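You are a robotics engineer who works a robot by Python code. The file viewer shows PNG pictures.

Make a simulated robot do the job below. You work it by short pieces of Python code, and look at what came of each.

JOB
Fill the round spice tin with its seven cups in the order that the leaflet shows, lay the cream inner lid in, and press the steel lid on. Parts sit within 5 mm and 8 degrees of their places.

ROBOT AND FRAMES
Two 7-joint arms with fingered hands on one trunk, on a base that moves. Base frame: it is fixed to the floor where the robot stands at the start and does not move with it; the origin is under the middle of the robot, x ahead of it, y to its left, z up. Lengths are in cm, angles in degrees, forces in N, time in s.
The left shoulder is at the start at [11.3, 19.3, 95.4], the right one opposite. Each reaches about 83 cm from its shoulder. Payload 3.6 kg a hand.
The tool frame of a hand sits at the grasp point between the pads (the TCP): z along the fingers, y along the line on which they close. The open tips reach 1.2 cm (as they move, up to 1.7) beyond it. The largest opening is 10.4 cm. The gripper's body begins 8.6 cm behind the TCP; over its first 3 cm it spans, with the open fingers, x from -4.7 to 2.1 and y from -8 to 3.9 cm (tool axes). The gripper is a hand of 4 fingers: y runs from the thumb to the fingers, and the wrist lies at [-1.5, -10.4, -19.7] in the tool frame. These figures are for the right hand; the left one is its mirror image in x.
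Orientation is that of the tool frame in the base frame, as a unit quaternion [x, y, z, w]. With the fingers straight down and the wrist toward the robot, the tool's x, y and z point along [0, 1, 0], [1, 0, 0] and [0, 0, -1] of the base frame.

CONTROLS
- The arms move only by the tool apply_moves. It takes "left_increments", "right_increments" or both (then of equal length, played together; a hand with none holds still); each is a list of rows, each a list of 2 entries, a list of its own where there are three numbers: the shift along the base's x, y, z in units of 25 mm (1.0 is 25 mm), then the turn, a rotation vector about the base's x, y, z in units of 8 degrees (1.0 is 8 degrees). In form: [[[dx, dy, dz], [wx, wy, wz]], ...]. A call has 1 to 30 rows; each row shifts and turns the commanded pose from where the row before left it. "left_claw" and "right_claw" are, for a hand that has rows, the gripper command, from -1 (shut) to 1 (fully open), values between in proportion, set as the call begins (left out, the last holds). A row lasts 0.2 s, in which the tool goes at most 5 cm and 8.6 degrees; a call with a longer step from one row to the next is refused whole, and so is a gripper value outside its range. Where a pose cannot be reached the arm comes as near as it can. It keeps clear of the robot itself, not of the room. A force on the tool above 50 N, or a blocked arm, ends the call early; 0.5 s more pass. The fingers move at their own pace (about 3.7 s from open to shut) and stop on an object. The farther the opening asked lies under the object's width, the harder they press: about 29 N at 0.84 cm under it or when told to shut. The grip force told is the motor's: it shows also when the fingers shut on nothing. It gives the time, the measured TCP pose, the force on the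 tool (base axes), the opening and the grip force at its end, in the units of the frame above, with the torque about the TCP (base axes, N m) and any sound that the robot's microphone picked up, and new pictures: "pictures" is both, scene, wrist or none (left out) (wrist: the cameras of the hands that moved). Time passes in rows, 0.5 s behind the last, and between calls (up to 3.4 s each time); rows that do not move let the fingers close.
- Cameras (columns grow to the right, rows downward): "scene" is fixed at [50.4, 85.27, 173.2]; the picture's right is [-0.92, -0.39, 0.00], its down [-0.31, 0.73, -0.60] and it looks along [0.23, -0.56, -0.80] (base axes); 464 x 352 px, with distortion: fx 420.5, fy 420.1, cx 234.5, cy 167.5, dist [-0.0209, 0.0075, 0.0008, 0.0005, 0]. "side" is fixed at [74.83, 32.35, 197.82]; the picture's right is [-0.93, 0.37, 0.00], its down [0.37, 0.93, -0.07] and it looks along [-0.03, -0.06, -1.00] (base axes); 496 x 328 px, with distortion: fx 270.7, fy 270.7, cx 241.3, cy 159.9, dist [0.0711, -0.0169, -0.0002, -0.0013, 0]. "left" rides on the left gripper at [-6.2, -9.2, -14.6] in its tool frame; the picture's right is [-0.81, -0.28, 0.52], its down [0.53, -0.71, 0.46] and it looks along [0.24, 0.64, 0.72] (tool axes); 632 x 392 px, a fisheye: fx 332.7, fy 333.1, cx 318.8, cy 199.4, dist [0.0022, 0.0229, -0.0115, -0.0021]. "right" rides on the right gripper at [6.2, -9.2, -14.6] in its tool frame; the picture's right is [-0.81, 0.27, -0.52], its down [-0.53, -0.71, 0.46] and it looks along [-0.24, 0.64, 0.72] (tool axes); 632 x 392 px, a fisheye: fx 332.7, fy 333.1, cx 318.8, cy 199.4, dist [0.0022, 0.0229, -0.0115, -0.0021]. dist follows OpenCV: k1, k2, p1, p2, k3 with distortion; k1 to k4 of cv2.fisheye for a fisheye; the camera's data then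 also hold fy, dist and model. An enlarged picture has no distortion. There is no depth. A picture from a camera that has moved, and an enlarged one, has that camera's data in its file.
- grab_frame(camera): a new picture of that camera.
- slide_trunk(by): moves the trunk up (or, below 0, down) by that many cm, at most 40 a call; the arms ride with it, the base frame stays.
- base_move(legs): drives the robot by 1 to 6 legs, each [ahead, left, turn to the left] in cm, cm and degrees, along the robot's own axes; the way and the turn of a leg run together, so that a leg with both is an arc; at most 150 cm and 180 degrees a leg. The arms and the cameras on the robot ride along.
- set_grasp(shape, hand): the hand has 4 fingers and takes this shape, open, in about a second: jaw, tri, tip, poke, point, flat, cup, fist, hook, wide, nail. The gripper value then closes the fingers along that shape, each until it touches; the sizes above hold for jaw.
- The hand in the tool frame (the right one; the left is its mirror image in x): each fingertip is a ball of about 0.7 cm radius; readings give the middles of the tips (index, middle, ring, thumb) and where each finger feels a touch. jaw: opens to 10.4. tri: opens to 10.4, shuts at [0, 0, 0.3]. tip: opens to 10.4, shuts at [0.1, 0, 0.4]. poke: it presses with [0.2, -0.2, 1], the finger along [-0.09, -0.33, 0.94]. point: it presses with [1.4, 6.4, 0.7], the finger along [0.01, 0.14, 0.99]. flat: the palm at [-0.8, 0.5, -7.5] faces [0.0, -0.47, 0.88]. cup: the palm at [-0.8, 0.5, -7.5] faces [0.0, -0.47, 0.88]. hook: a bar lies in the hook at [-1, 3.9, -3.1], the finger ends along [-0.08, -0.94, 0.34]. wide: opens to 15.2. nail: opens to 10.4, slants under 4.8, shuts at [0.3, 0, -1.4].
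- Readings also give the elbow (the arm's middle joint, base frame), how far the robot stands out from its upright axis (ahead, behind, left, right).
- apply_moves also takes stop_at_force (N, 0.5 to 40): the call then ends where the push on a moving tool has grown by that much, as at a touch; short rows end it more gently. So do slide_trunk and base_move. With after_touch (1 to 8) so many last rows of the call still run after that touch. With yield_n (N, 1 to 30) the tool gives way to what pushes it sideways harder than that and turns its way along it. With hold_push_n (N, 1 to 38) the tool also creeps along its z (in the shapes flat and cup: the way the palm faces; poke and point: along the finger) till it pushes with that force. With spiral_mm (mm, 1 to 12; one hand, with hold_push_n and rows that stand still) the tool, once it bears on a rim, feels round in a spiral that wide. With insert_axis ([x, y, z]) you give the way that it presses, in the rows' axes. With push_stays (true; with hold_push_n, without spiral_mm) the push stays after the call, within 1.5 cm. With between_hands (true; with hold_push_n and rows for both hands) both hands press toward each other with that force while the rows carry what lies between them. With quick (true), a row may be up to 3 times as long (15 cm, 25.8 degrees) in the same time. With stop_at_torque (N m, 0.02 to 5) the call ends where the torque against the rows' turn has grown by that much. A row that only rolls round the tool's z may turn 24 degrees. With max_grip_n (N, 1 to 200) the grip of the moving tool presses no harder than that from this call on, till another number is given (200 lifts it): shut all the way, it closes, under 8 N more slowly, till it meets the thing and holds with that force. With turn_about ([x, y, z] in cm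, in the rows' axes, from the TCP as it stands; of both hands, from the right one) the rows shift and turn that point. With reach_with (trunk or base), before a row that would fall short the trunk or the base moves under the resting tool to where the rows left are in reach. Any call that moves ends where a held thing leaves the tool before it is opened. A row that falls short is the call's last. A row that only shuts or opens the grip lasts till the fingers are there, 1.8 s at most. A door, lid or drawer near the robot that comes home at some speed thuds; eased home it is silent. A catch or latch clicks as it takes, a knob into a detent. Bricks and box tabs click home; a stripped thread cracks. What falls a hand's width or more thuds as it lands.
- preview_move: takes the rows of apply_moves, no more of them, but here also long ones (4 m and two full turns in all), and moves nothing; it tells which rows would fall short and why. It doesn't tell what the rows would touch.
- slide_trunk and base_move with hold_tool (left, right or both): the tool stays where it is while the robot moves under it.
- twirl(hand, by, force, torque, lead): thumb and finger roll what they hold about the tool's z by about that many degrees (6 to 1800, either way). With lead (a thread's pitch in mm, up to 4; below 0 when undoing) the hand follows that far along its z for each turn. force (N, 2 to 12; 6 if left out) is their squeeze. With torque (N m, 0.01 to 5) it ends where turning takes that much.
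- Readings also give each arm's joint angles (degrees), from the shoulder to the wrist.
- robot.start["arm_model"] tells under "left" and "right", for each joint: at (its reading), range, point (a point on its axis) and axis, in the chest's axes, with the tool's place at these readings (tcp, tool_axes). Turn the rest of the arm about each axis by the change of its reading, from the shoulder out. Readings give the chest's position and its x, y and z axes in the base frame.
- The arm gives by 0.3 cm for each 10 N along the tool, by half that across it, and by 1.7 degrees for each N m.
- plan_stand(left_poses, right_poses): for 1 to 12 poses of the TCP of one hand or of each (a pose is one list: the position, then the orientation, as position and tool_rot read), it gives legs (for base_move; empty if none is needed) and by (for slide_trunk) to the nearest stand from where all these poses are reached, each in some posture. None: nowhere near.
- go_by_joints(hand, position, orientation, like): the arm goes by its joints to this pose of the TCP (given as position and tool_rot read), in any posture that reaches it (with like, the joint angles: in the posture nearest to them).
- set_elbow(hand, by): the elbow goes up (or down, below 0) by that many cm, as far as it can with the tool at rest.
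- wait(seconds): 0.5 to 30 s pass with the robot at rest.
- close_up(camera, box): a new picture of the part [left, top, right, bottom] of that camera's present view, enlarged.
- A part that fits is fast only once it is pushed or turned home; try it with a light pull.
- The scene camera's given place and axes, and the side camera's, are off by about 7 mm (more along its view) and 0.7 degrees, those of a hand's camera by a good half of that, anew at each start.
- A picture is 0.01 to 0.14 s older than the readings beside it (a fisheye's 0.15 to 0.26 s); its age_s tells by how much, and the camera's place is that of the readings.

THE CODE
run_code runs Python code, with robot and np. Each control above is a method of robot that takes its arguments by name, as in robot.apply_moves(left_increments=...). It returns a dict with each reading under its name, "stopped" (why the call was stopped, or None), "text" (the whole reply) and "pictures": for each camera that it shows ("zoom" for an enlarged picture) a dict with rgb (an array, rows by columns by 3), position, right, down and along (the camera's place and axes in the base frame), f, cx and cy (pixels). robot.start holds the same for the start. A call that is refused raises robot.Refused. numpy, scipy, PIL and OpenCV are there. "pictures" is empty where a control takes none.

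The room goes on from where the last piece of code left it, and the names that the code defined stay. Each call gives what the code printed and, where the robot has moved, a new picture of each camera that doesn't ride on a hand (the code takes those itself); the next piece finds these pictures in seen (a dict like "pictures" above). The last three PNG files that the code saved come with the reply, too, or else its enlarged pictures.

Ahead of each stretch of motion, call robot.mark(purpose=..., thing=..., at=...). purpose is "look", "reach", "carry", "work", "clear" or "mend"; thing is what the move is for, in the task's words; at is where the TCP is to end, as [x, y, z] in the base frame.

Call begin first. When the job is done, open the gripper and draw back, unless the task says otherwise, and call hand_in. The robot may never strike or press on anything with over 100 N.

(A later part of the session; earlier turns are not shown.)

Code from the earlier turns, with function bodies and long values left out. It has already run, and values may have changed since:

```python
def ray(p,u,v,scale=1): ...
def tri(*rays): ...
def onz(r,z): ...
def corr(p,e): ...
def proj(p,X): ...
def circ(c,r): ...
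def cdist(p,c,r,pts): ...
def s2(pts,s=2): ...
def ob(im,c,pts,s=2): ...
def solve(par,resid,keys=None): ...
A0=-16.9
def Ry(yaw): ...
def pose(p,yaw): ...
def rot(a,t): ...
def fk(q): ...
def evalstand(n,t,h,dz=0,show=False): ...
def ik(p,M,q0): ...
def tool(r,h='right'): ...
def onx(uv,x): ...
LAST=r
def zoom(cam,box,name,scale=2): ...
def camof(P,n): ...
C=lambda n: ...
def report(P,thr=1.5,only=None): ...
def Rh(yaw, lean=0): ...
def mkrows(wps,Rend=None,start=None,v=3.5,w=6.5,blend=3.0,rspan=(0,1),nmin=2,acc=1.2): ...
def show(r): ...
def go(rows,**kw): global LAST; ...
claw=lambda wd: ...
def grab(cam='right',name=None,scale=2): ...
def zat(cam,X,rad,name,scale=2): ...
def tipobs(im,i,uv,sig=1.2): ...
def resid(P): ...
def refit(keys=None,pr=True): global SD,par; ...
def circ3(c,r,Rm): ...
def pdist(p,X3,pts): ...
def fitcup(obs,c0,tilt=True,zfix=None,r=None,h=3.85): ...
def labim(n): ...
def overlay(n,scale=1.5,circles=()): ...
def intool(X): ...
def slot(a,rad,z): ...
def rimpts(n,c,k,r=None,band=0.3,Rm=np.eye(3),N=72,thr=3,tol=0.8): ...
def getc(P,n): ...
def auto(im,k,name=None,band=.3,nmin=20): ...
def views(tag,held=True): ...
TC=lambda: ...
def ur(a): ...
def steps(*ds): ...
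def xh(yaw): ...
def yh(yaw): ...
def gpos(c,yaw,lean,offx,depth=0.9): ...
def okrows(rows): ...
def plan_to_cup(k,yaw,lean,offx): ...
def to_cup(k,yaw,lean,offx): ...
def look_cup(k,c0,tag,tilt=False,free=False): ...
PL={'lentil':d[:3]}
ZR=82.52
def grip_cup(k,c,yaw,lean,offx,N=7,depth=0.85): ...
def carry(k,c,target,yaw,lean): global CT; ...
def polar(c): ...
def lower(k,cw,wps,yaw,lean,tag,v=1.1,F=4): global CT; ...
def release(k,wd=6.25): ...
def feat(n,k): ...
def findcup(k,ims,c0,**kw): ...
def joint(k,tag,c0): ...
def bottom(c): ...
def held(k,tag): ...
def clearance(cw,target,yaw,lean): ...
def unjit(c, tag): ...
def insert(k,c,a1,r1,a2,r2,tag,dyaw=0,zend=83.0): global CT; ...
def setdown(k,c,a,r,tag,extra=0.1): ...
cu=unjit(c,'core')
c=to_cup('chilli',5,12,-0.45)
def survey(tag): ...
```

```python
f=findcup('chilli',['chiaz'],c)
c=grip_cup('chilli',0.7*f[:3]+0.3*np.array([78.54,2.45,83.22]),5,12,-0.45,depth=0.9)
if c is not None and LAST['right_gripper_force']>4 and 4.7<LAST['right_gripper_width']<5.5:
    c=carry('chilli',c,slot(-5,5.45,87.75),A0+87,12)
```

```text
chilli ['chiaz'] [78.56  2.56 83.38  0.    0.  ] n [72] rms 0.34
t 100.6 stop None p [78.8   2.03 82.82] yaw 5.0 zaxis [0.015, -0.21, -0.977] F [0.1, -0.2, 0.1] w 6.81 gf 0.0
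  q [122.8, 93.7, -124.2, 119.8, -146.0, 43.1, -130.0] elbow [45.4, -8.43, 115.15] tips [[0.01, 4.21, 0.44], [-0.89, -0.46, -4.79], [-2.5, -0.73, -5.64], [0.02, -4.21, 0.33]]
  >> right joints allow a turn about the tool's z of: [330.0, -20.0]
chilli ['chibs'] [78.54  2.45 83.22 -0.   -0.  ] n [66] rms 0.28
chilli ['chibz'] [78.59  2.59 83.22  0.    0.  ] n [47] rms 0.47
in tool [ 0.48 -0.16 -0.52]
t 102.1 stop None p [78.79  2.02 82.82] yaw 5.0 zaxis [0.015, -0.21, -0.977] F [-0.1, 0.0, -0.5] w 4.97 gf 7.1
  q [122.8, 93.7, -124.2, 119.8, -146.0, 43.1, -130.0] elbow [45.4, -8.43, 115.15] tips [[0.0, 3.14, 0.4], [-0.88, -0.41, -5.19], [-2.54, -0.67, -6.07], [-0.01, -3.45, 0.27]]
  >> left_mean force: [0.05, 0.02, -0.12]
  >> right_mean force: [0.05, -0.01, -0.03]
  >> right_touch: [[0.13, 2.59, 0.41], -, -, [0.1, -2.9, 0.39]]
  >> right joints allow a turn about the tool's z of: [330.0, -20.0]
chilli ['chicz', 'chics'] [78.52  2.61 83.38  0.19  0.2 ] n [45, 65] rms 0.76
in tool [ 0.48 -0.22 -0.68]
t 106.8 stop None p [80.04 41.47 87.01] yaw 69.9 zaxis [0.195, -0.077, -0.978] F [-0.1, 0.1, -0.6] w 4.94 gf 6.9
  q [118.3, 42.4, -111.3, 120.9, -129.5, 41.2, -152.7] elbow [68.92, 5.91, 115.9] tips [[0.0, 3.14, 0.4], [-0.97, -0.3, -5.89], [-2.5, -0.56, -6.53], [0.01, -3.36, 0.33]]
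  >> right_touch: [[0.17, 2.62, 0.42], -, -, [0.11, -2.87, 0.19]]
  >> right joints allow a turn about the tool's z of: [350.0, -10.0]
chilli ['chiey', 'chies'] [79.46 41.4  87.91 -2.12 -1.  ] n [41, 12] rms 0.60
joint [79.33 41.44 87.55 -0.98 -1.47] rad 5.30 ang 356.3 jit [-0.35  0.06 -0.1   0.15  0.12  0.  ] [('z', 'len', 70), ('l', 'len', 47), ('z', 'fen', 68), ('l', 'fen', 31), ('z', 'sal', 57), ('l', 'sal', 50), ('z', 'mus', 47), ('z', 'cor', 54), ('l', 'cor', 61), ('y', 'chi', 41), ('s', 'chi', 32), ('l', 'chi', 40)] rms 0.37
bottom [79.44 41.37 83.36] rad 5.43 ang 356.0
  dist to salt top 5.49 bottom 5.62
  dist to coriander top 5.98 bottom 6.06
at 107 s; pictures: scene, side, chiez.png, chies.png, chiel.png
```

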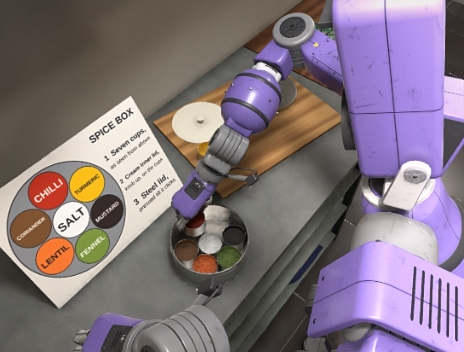

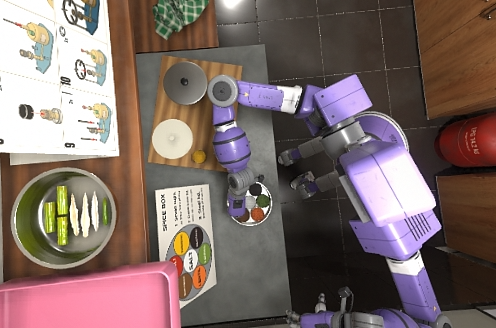

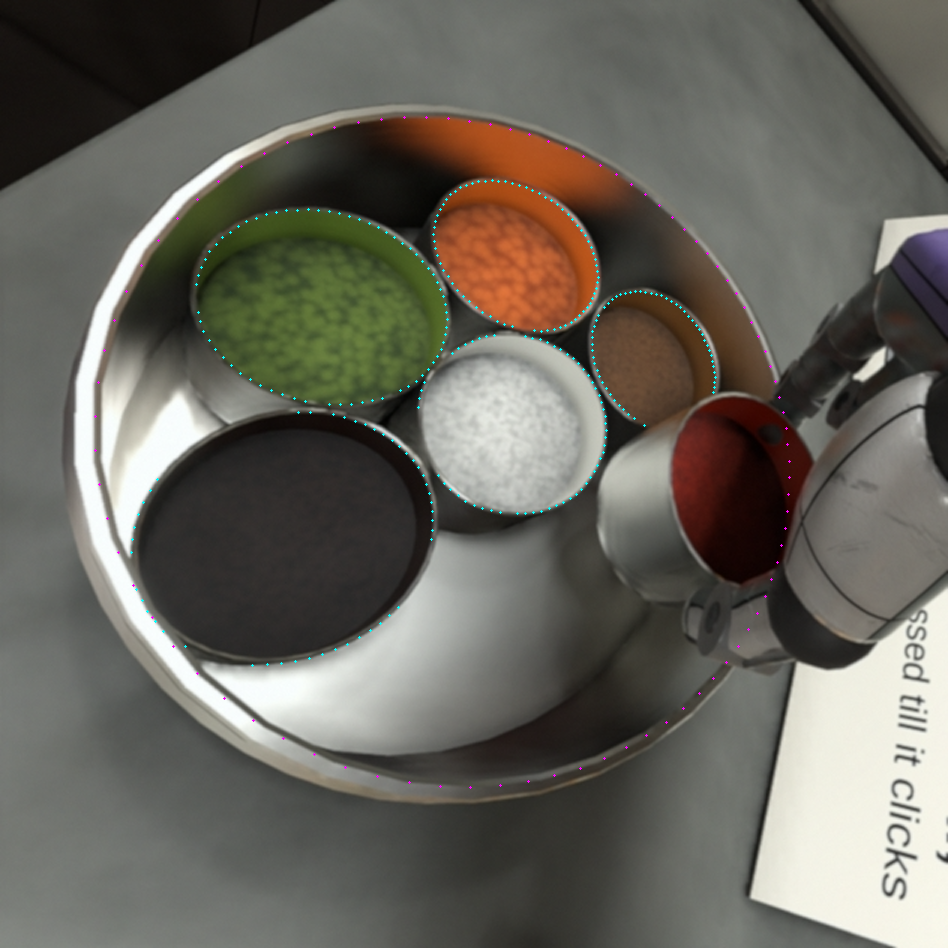

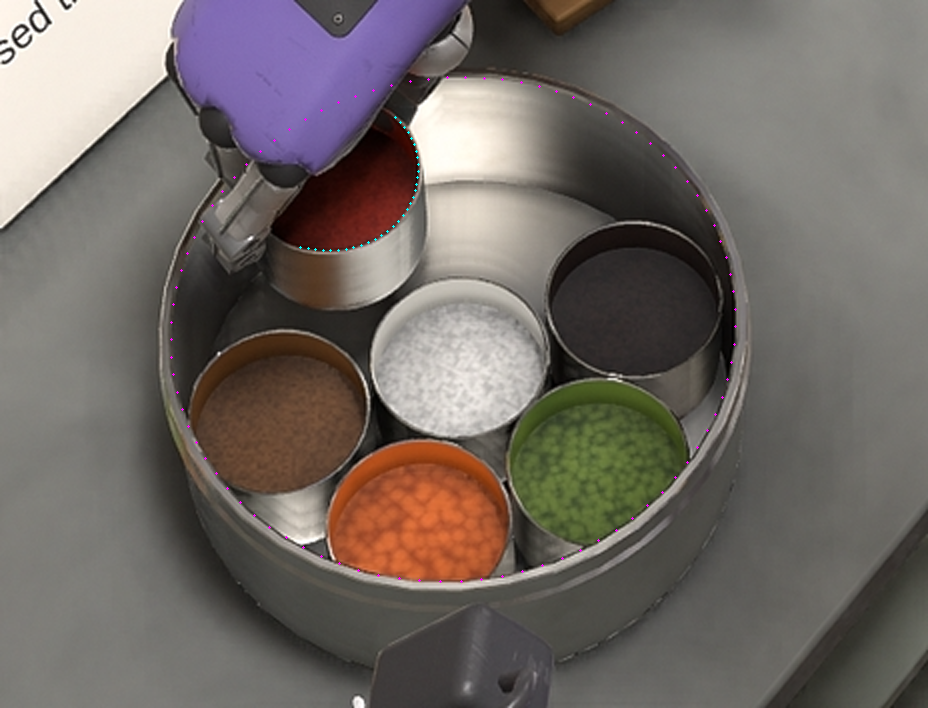

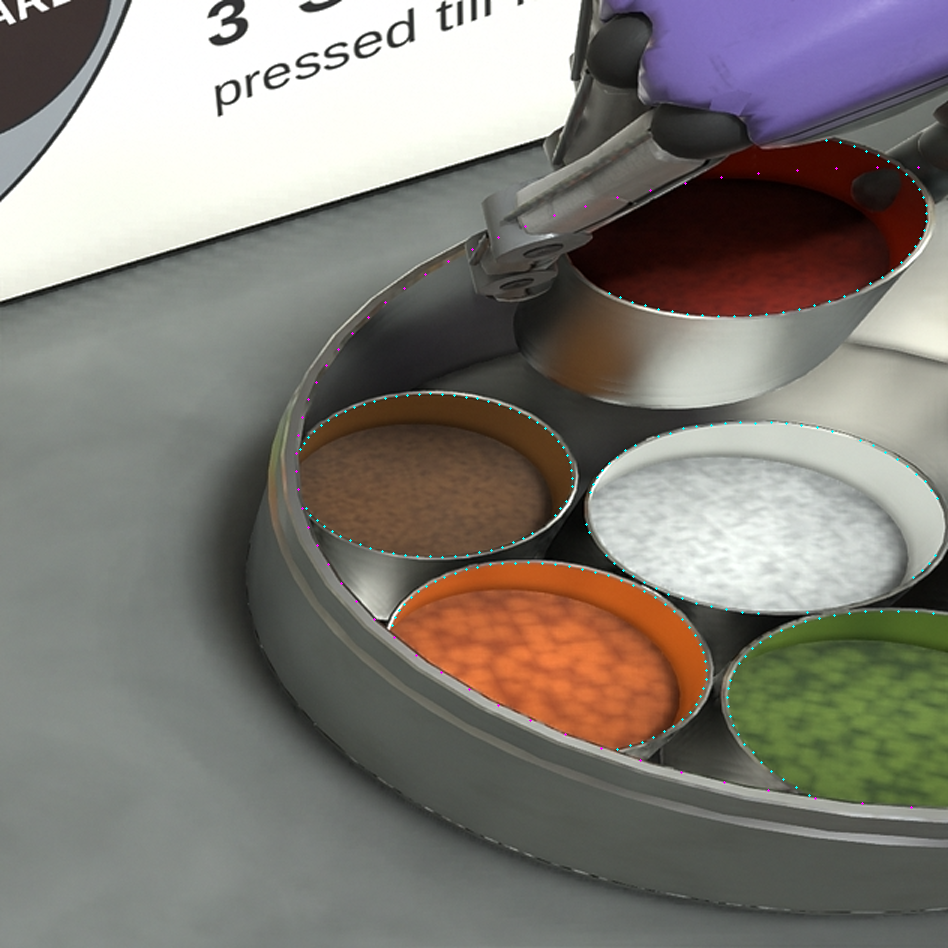

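```python
cu=unjit(c,'chie');print(intool(cu))
for yw in(87,89,91): print(yw);clearance(cu,slot(0,5.95,ZR),A0+yw,12)
```

```text
[ 0.26 -0.12 -0.77]
87
   index open z 81.4 wall 0.45 {'coriander': 0.25}
   thumb open z 81.5 wall 0.79 {}
   iDIP open z 83.0 wall 0.52 {}
   iPIP open z 84.9 wall 1.09 {}
   tIP open z 83.5 wall 0.55 {}
   mPIP z 85.3 wall 0.01 {}
   rPIP z 86.6 wall -1.11 {}
89
   index open z 81.4 wall 0.55 {'coriander': 0.11}
   thumb open z 81.5 wall 0.69 {}
   iDIP open z 83.0 wall 0.64 {}
   iPIP open z 84.9 wall 1.21 {}
   tIP open z 83.5 wall 0.42 {}
   mPIP z 85.3 wall 0.11 {}
   rPIP z 86.6 wall -1.04 {}
91
   index open z 81.4 wall 0.66 {'coriander': -0.03}
   thumb open z 81.5 wall 0.58 {}
   iDIP open z 83.0 wall 0.76 {}
   iPIP open z 84.9 wall 1.34 {}
   tIP open z 83.5 wall 0.30 {}
   mPIP z 85.3 wall 0.20 {}
   rPIP z 86.6 wall -0.98 {}
at 107 s; pictures: none, as the robot has not moved
```

```python
c=insert('chilli',c,-3,5.78,-1,5.8,'chif',dyaw=0.7)
```

```text
t 109.5 stop None p [80.6  41.5  82.49] yaw 70.9 zaxis [0.197, -0.065, -0.978] F [0.6, 0.4, -0.1] w 4.94 gf 7.2
  q [111.8, 41.1, -112.1, 115.5, -134.9, 36.9, -153.6] elbow [68.92, 6.18, 113.48] tips [[0.0, 3.14, 0.4], [-0.97, -0.3, -5.89], [-2.5, -0.56, -6.53], [0.01, -3.36, 0.33]]
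  >> right_touch: [[0.21, 2.58, 0.39], -, -, [0.12, -2.86, 0.28]]
  >> right joints allow a turn about the tool's z of: [40.0, -10.0]
chilli ['chify', 'chifs'] [79.91 41.5  83.23 -1.61 -1.13] n [41, 32] rms 0.38
joint [79.92 41.48 83.15 -0.69 -1.7 ] rad 5.84 ang 358.7 jit [-0.04  0.03 -0.25  0.    0.11  0.02] [('z', 'len', 72), ('l', 'len', 47), ('z', 'fen', 70), ('l', 'fen', 31), ('z', 'sal', 57), ('l', 'sal', 49), ('z', 'mus', 69), ('z', 'cor', 69), ('l', 'cor', 63), ('y', 'chi', 41), ('s', 'chi', 32), ('l', 'chi', 37)] rms 0.25
bottom [80.04 41.43 78.95] rad 5.97 ang 358.6
  dist to salt top 6.03 bottom 6.16
  dist to coriander top 6.03 bottom 6.10
at 110 s; pictures: scene, side, chifz.png, chifs.png, chifl.png
```

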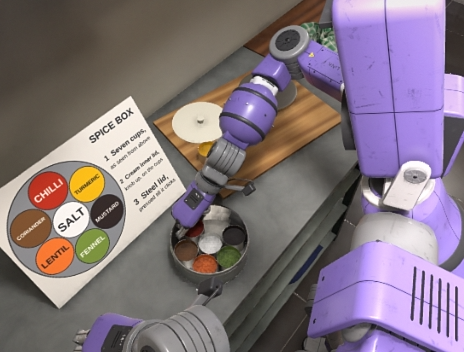

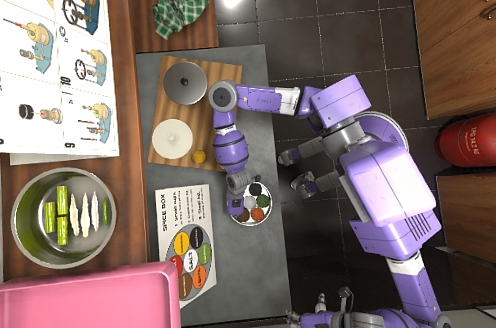

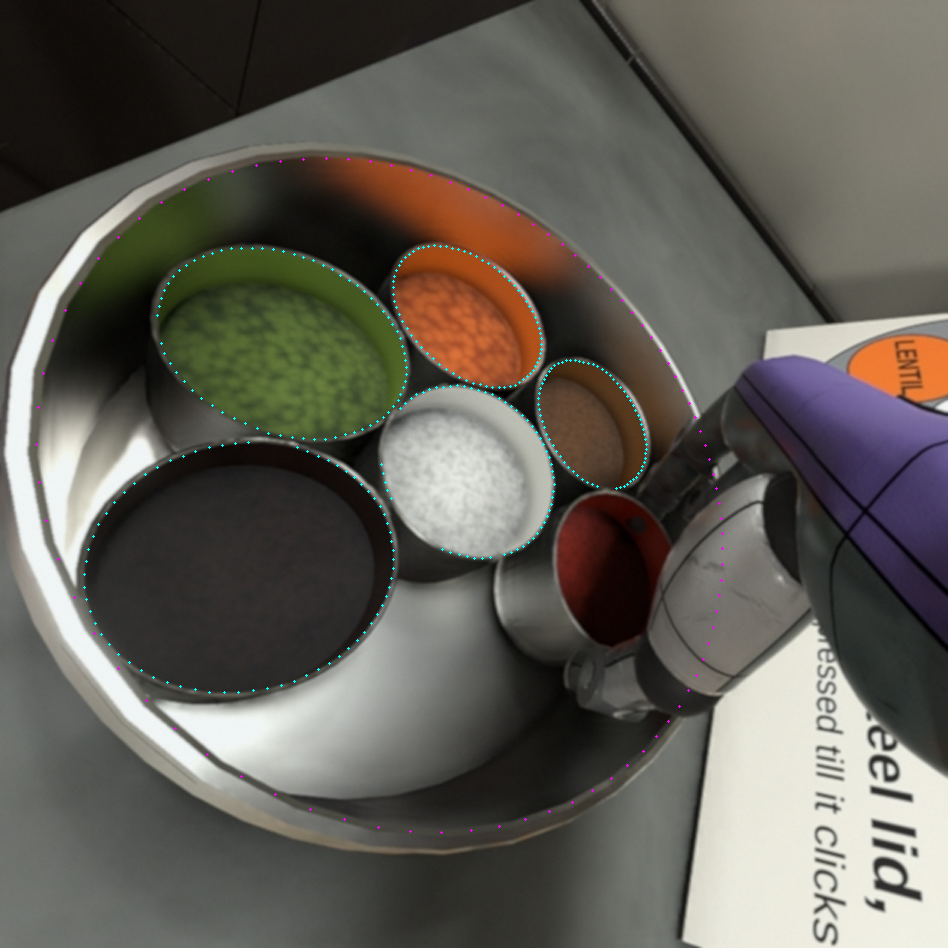

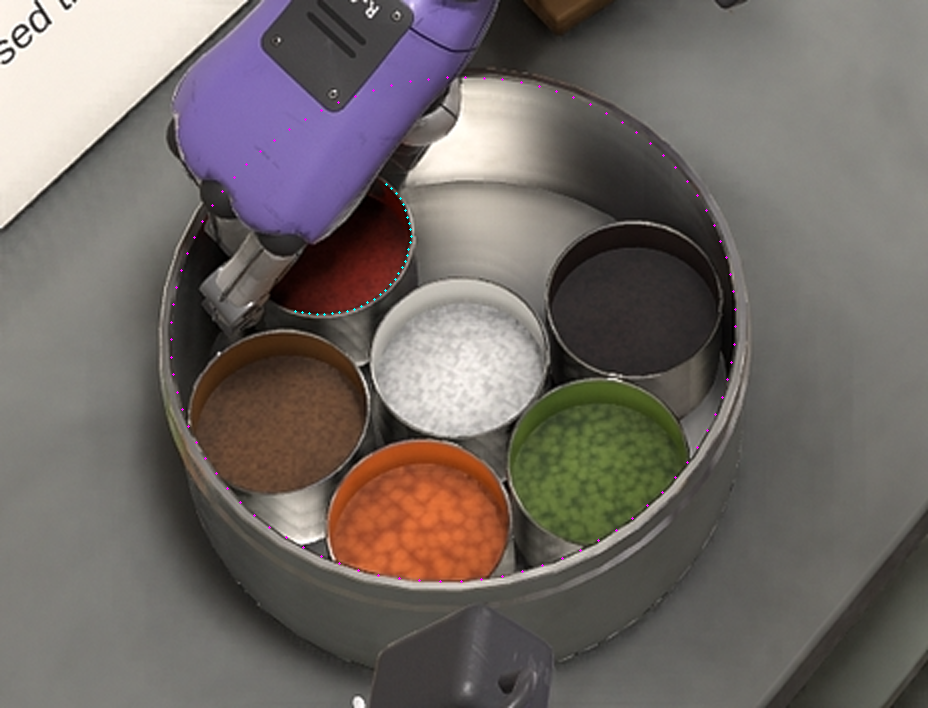

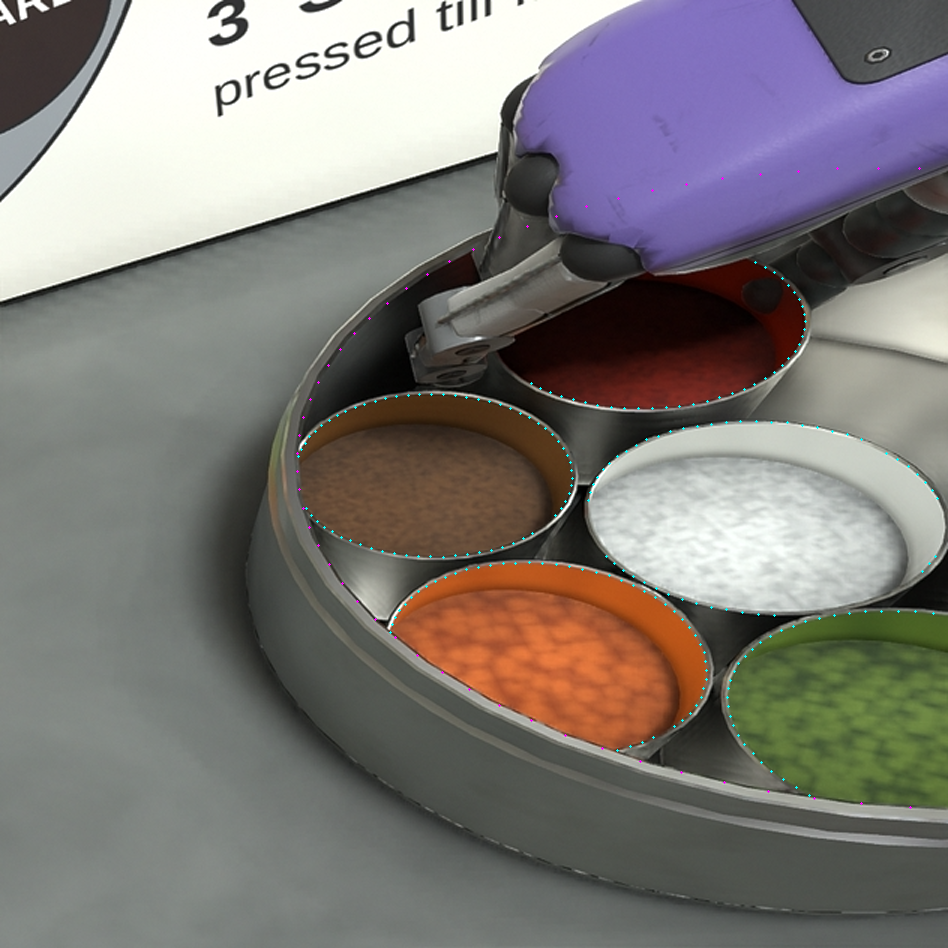

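```python
c=setdown('chilli',c,-0.3,5.9,'chig',extra=0.06)
```

```text
[0.03 0.11 0.  ] 0.6910165988888202
t 111.4 stop stopped in row 6 (right hand): the force on the tool changed by as much as was asked; the commanded pose now lies on the row's line, as far along as the tool got p [80.58 41.54 81.96] yaw 70.9 zaxis [0.197, -0.065, -0.978] F [0.0, -0.5, 0.6] w 4.94 gf 7.2
  q [110.9, 40.7, -112.0, 114.9, -135.8, 36.7, -153.3] elbow [68.98, 6.36, 112.73] tips [[0.0, 3.14, 0.4], [-0.97, -0.3, -5.89], [-2.5, -0.56, -6.53], [0.01, -3.36, 0.33]]
  >> left_mean force: [0.13, -0.35, -0.24]
  >> right_mean force: [-0.29, -0.6, 1.66]
  >> right_touch: [[0.15, 2.61, 0.41], -, -, [0.12, -2.91, 0.3]]
  >> right joints allow a turn about the tool's z of: [360.0, -10.0]
  >> stopped in row 6 (right hand): the force on the tool changed by as much as was asked; the commanded pose now lies on the row's line, as far along as the tool got
chilli ['chigy', 'chigs'] [79.9  41.68 82.89 -1.48  0.19] n [37, 31] rms 0.69
joint [79.92 41.54 82.53 -0.19 -0.34] rad 5.82 ang 359.2 jit [-0.23  0.2  -0.22 -0.05  0.17  0.03] [('z', 'len', 72), ('l', 'len', 46), ('z', 'fen', 70), ('l', 'fen', 31), ('z', 'sal', 59), ('l', 'sal', 50), ('z', 'mus', 69), ('z', 'cor', 69), ('l', 'cor', 61), ('y', 'chi', 40), ('s', 'chi', 32), ('l', 'chi', 37)] rms 0.29
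bottom [79.95 41.53 78.33] rad 5.85 ang 359.2
  dist to salt top 6.01 bottom 6.04
  dist to coriander top 5.97 bottom 5.98
at 111 s; pictures: scene, side, chigz.png, chigs.png, chigl.png
```

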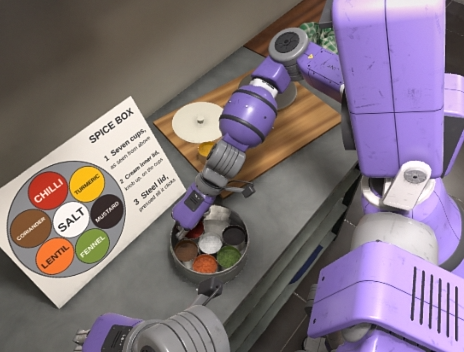

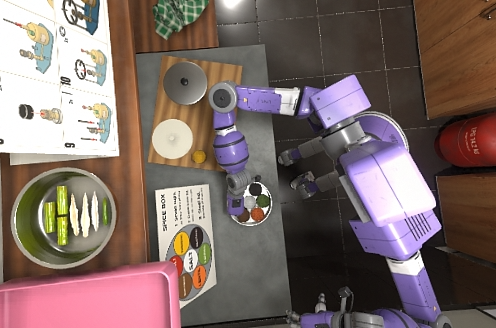

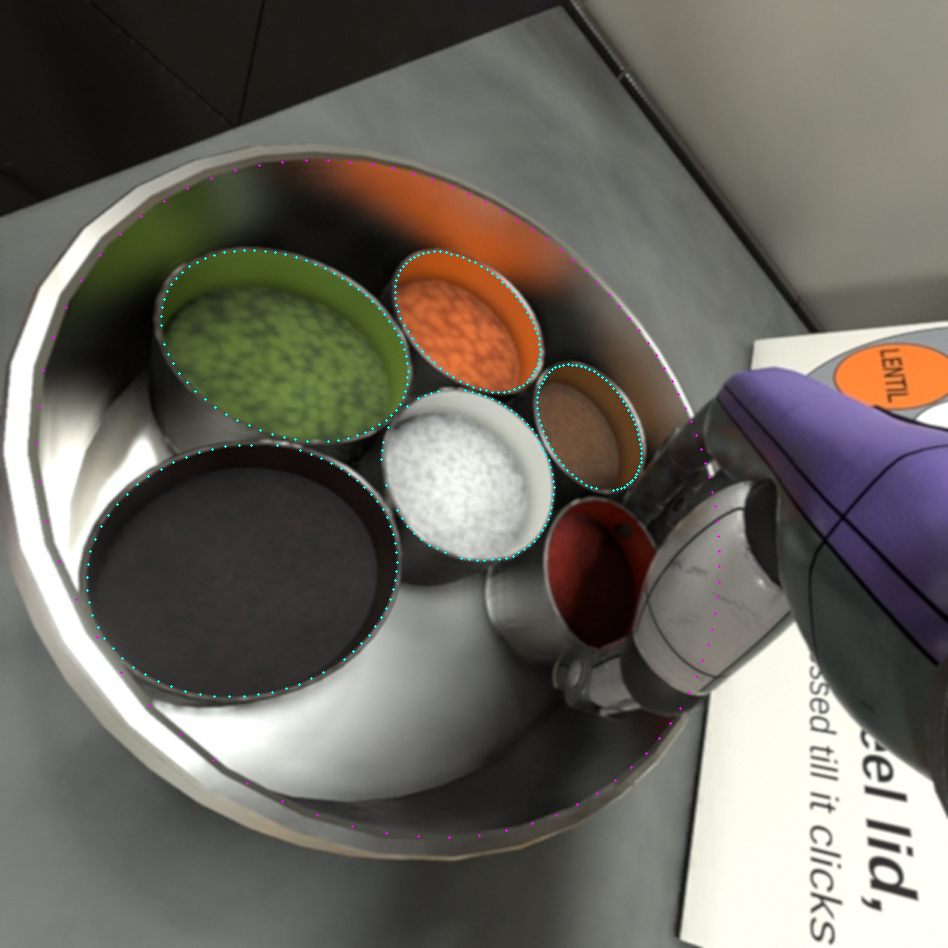

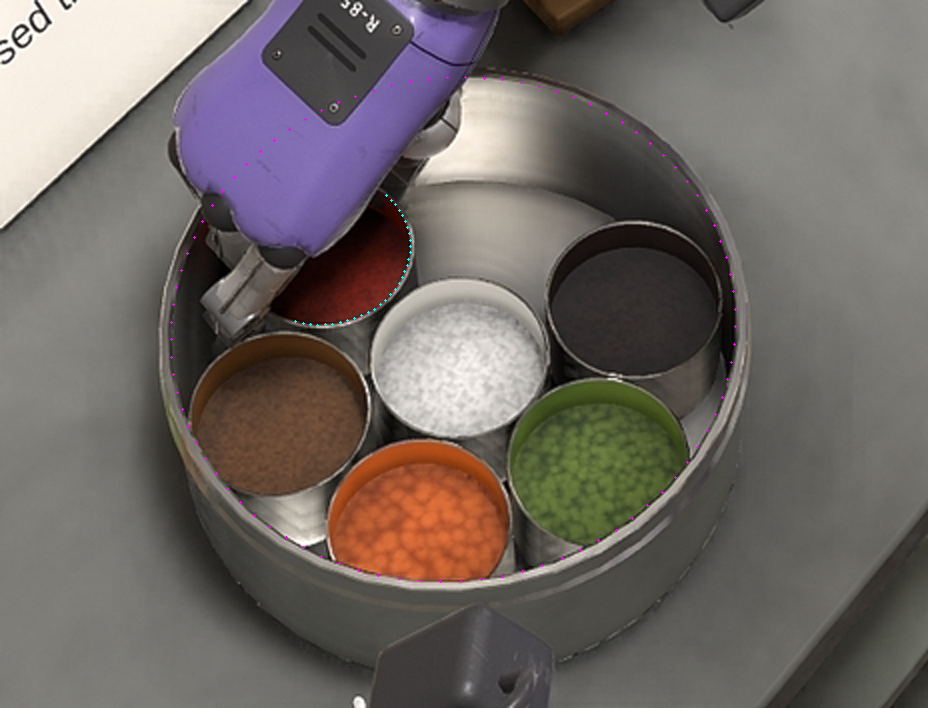

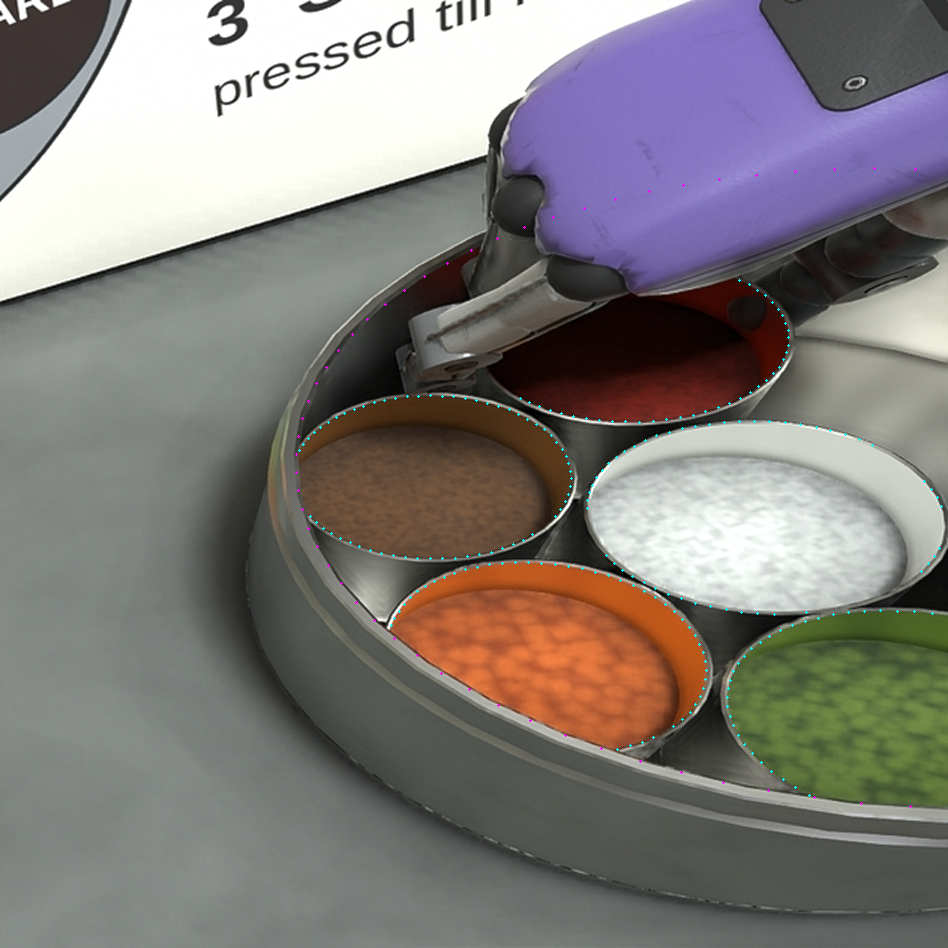

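```python
release('chilli',6.05);PL['chilli']=np.array([c[0],c[1],ZR])
c=to_cup('turmeric',12,11,-0.58)
survey('t6');f=findcup('turmeric',['turaz'],c);overlay('turaz',1)
```

```text
t 112.5 stop None p [80.59 41.54 81.94] yaw 70.9 zaxis [0.197, -0.065, -0.978] F [0.5, -0.1, -0.4] w 5.97 gf 0.1
  q [110.9, 40.7, -112.0, 114.9, -135.8, 36.7, -153.3] elbow [68.95, 6.61, 112.64] tips [[-0.01, 3.61, 0.41], [-0.97, -0.3, -5.89], [-2.5, -0.56, -6.53], [0.08, -3.85, 0.35]]
  >> left_mean force: [0.03, -0.32, -0.16]
  >> right_mean force: [-0.01, -0.3, 0.4]
  >> right joints allow a turn about the tool's z of: [360.0, -10.0]
t 116.2 stop None p [87.11 16.89 85.87] yaw 12.2 zaxis [0.04, -0.185, -0.982] F [0.1, -0.2, -0.5] w 6.04 gf 0.1
  q [114.6, 68.0, -108.4, 117.0, -140.9, 55.7, -121.8] elbow [58.72, -4.0, 115.25] tips [[-0.02, 3.65, 0.37], [-0.8, -0.35, -4.71], [-2.41, -0.74, -5.6], [0.0, -3.85, 0.32]]
  >> right joints allow a turn about the tool's z of: [320.0, -30.0]
turmeric ['turas'] [86.81 17.34 83.22 -0.   -0.  ] n [70] rms 0.50
turmeric ['turaz'] [86.87 17.35 83.28 -0.   -0.  ] n [66] rms 2.17
in tool [ 0.98 -0.14  2.45]
lentil ['t6s', 't6d'] [73.03 49.15 82.5   0.   -0.  ] n [50, 69] rms 0.41
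    rad 6.00 ang 119.8
fennel ['t6s', 't6d'] [68.71 45.08 82.52 -0.    0.  ] n [55, 72] rms 0.49
    rad 5.93 ang 179.5
salt ['t6s'] [74.25 43.46 82.52  0.   -0.  ] n [66] rms 0.29
    rad 0.20 ang 145.5
mustard ['t6s'] [69.86 39.36 82.52 -0.   -0.  ] n [67] rms 0.36
    rad 6.00 ang 238.1
coriander ['t6s', 't6d'] [78.66 47.5  82.48 -0.   -0.  ] n [63, 61] rms 0.35
    rad 6.00 ang 61.3
chilli ['t6s', 't6d'] [79.94 41.55 82.48 -0.   -0.  ] n [72, 61] rms 0.36
    rad 5.83 ang 359.4
{'len-fen': 5.93, 'len-sal': 5.82, 'len-cor': 5.87, 'fen-sal': 5.76, 'fen-mus': 5.84, 'sal-mus': 6.01, 'sal-cor': 5.98, 'sal-chi': 6.0, 'cor-chi': 6.08}
turmeric ['turaz'] [86.81 17.38 83.39 -0.    0.  ] n [68] rms 0.37
at 116 s; pictures: scene, side, t6s.png, t6d.png, turaz.png
```

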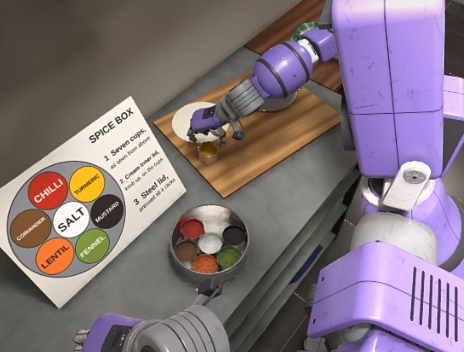

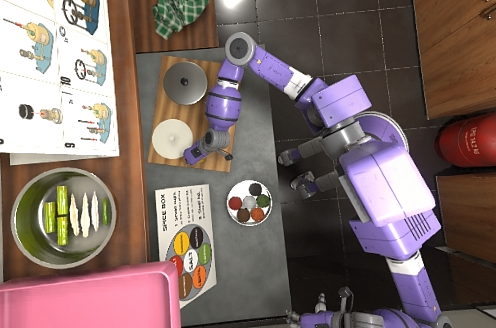

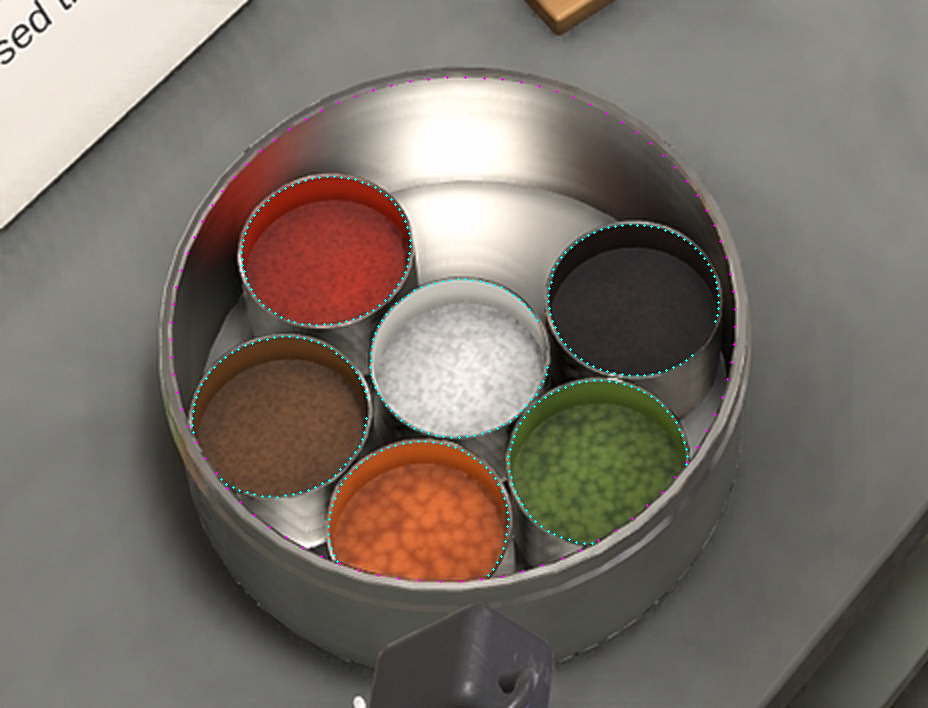

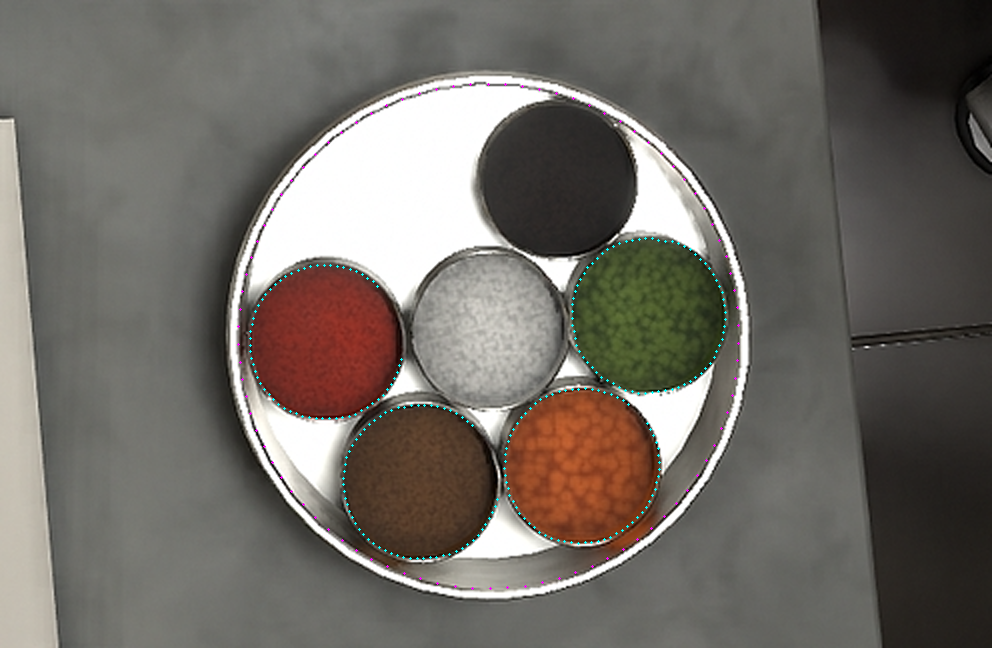

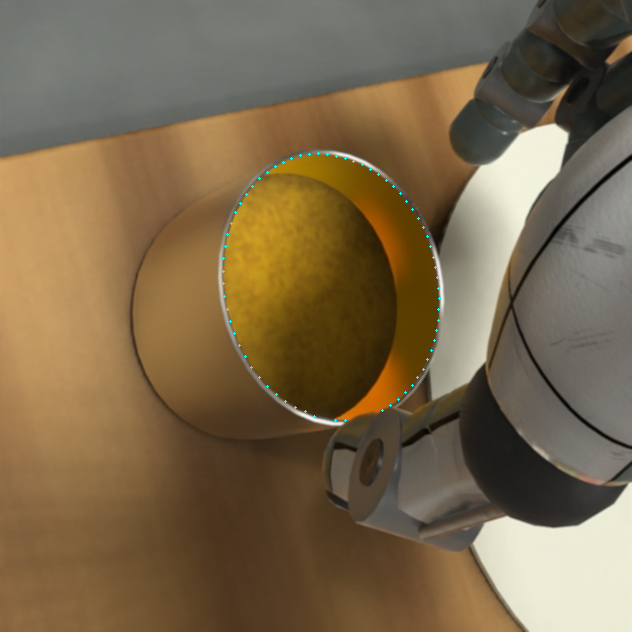

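```python
c=grip_cup('turmeric',0.7*f[:3]+0.3*np.array([86.81,17.34,83.22]),12,9,-0.62,depth=0.75)
if c is not None and LAST['right_gripper_force']>4 and 4.7<LAST['right_gripper_width']<5.5 and intool(c)[0]<0.75 and intool(c)[2]<-0.3:
    c=carry('turmeric',c,slot(298.6,5.5,87.8),A0+28.6,9)
```

```text
t 117.8 stop None p [86.85 16.81 82.92] yaw 11.9 zaxis [0.033, -0.155, -0.987] F [0.0, -1.0, 0.9] w 6.88 gf 0.1
  q [110.4, 67.3, -108.8, 114.4, -144.2, 51.6, -119.0] elbow [58.99, -3.76, 114.03] tips [[-0.01, 4.15, 0.42], [-0.8, -0.35, -4.71], [-2.41, -0.74, -5.6], [0.02, -4.2, 0.35]]
  >> right joints allow a turn about the tool's z of: [320.0, -30.0]
turmeric ['turbs'] [86.82 17.33 83.22 -0.   -0.  ] n [62] rms 0.52
turmeric ['turbz'] [86.77 17.26 83.23 -0.   -0.  ] n [52] rms 0.87
in tool [ 0.4   0.01 -0.37]
t 119.3 stop None p [86.85 16.8  82.92] yaw 11.9 zaxis [0.033, -0.155, -0.987] F [-0.1, 1.0, 0.4] w 4.95 gf 7.0
  q [110.4, 67.4, -108.8, 114.4, -144.2, 51.6, -118.9] elbow [58.99, -3.76, 114.03] tips [[-0.05, 3.2, 0.44], [-0.86, -0.44, -5.1], [-2.55, -0.69, -5.9], [0.06, -3.22, 0.39]]
  >> left_mean force: [0.13, -0.14, 0.02]
  >> right_mean force: [0.23, -0.12, 0.16]
  >> right_touch: [[0.22, 2.68, 0.38], -, -, [0.11, -2.57, 0.33]]
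  >> right joints allow a turn about the tool's z of: [320.0, -30.0]
turmeric ['turcz', 'turcs'] [86.76 17.53 83.31  2.04 -0.19] n [49, 51] rms 1.79
in tool [ 0.67  0.06 -0.51]
t 123.0 stop None p [75.48 37.14 87.37] yaw 11.9 zaxis [0.028, -0.149, -0.988] F [0.5, -0.5, -1.0] w 4.87 gf 7.2
  q [111.1, 36.4, -106.0, 134.9, -144.5, 91.2, -86.3] elbow [70.05, 8.98, 112.97] tips [[-0.05, 3.2, 0.44], [-0.84, -0.35, -5.89], [-2.49, -0.57, -6.55], [0.05, -3.19, 0.31]]
  >> right_touch: [[0.12, 2.73, 0.4], -, -, [0.06, -2.52, 0.27]]
  >> right joints allow a turn about the tool's z of: [280.0, -60.0]
turmeric ['turey', 'tures'] [75.51 38.04 87.75 -1.89 -1.09] n [47, 59] rms 0.74
joint [75.49 38.14 87.76 -2.18 -1.3 ] rad 5.29 ang 299.0 jit [-0.11 -0.05 -0.08  0.04  0.12 -0.03] [('z', 'len', 70), ('l', 'len', 46), ('z', 'fen', 57), ('l', 'fen', 31), ('z', 'sal', 58), ('l', 'sal', 55), ('z', 'mus', 66), ('z', 'cor', 71), ('l', 'cor', 61), ('z', 'chi', 51), ('l', 'chi', 69), ('y', 'tur', 47), ('s', 'tur', 56), ('l', 'tur', 16)] rms 0.26
bottom [75.58 37.98 83.56] rad 5.46 ang 299.7
  dist to salt top 5.47 bottom 5.65
  dist to mustard top 5.76 bottom 5.89
  dist to chilli top 5.61 bottom 5.64
at 123 s; pictures: scene, side, turez.png, tures.png, turel.png
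```

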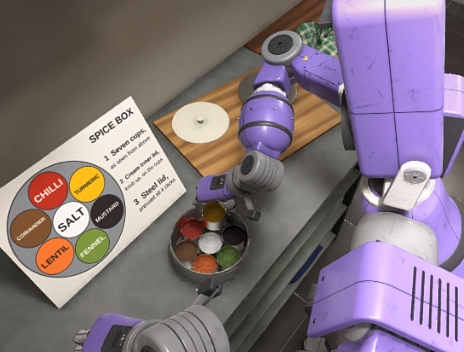

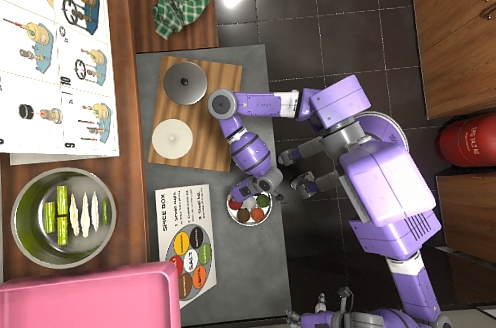

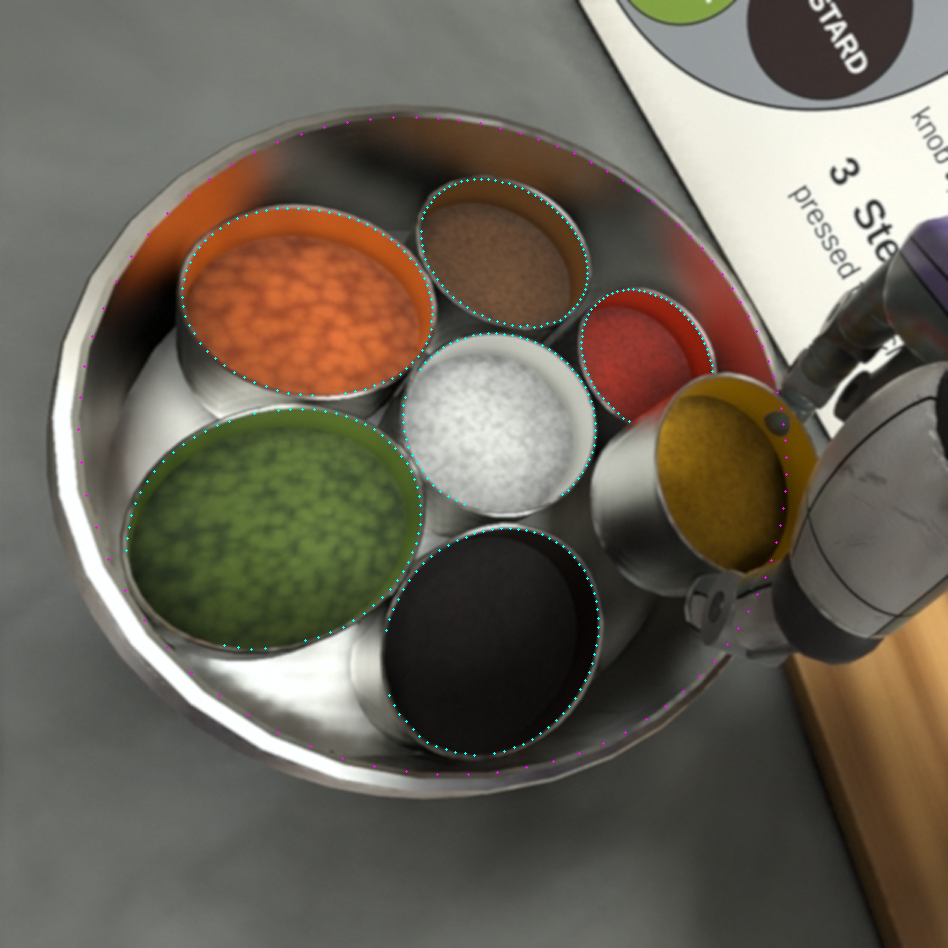

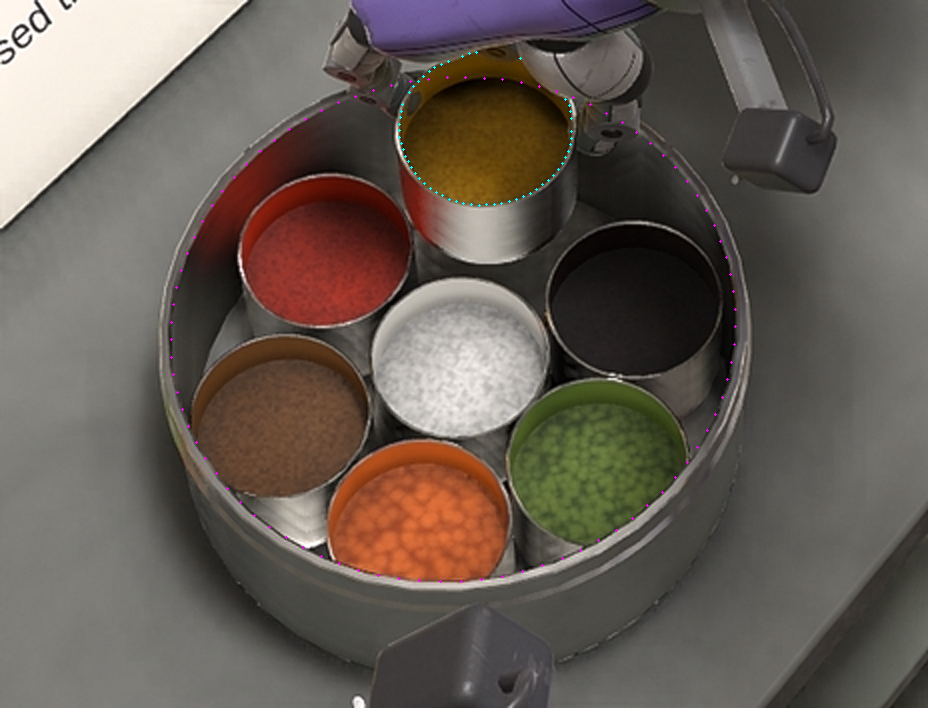

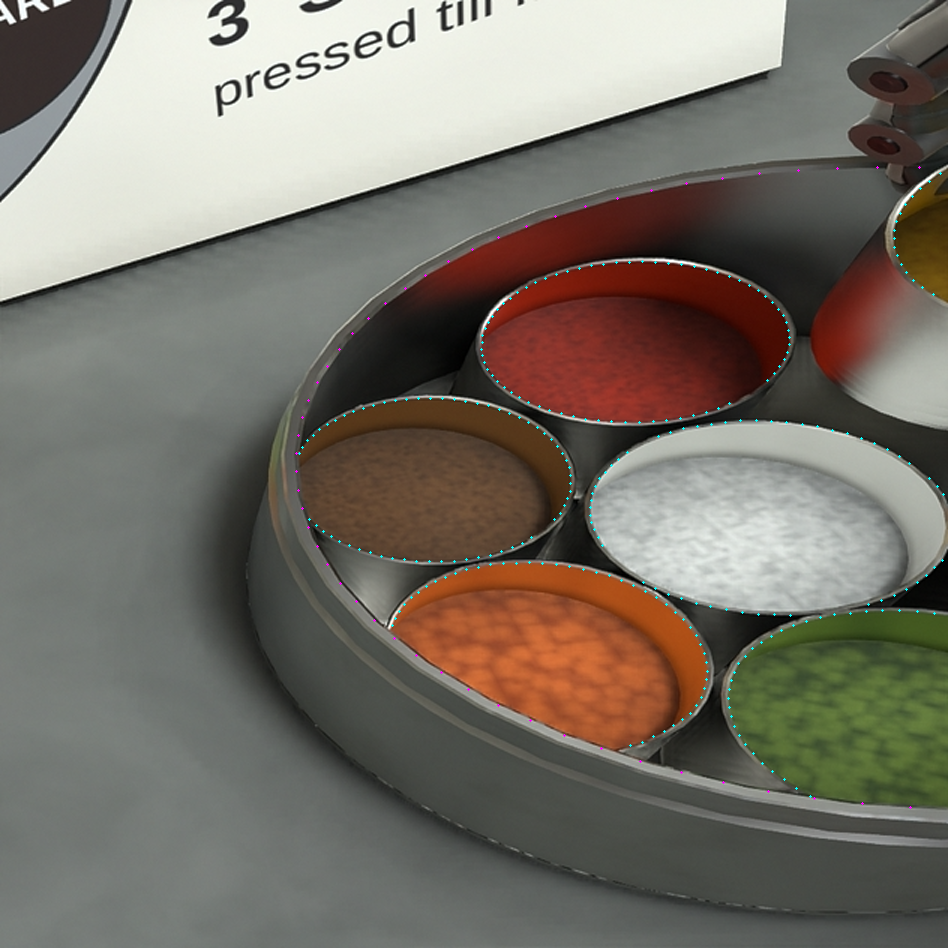

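```python
cu=unjit(c,'ture');print(intool(cu))
for yw,ln in((28.6,9),(27,9),(28,7)): print(yw,ln);clearance(cu,slot(298,5.8,ZR),A0+yw,ln)
overlay('turey',1.5,[(c[:3],2.77),(bottom(c)+[0,0,.4],2.885)])
```

```text
[ 0.79  0.24 -0.48]
28.6 9
   index open z 81.7 wall 0.58 {'chilli': 0.57}
   thumb open z 81.9 wall 0.18 {'mustard': 0.18}
   iDIP open z 83.3 wall 0.63 {}
   iPIP open z 85.3 wall 1.15 {}
   tIP open z 83.8 wall -0.20 {}
   mPIP z 85.6 wall -0.09 {}
   rPIP z 86.8 wall -1.40 {}
27 9
   index open z 81.7 wall 0.50 {'chilli': 0.67}
   thumb open z 81.9 wall 0.26 {'mustard': 0.06}
   iDIP open z 83.3 wall 0.54 {}
   iPIP open z 85.3 wall 1.06 {}
   tIP open z 83.8 wall -0.10 {}
   mPIP z 85.6 wall -0.16 {}
   rPIP z 86.8 wall -1.44 {}
28 7
   index open z 81.7 wall 0.58 {'chilli': 0.58}
   thumb open z 81.8 wall 0.23 {'mustard': 0.12}
   iDIP open z 83.3 wall 0.57 {}
   iPIP open z 85.4 wall 1.04 {}
   tIP open z 83.8 wall -0.20 {}
   mPIP z 85.6 wall -0.21 {}
   rPIP z 86.7 wall -1.56 {}
at 123 s; pictures: turey.png
```

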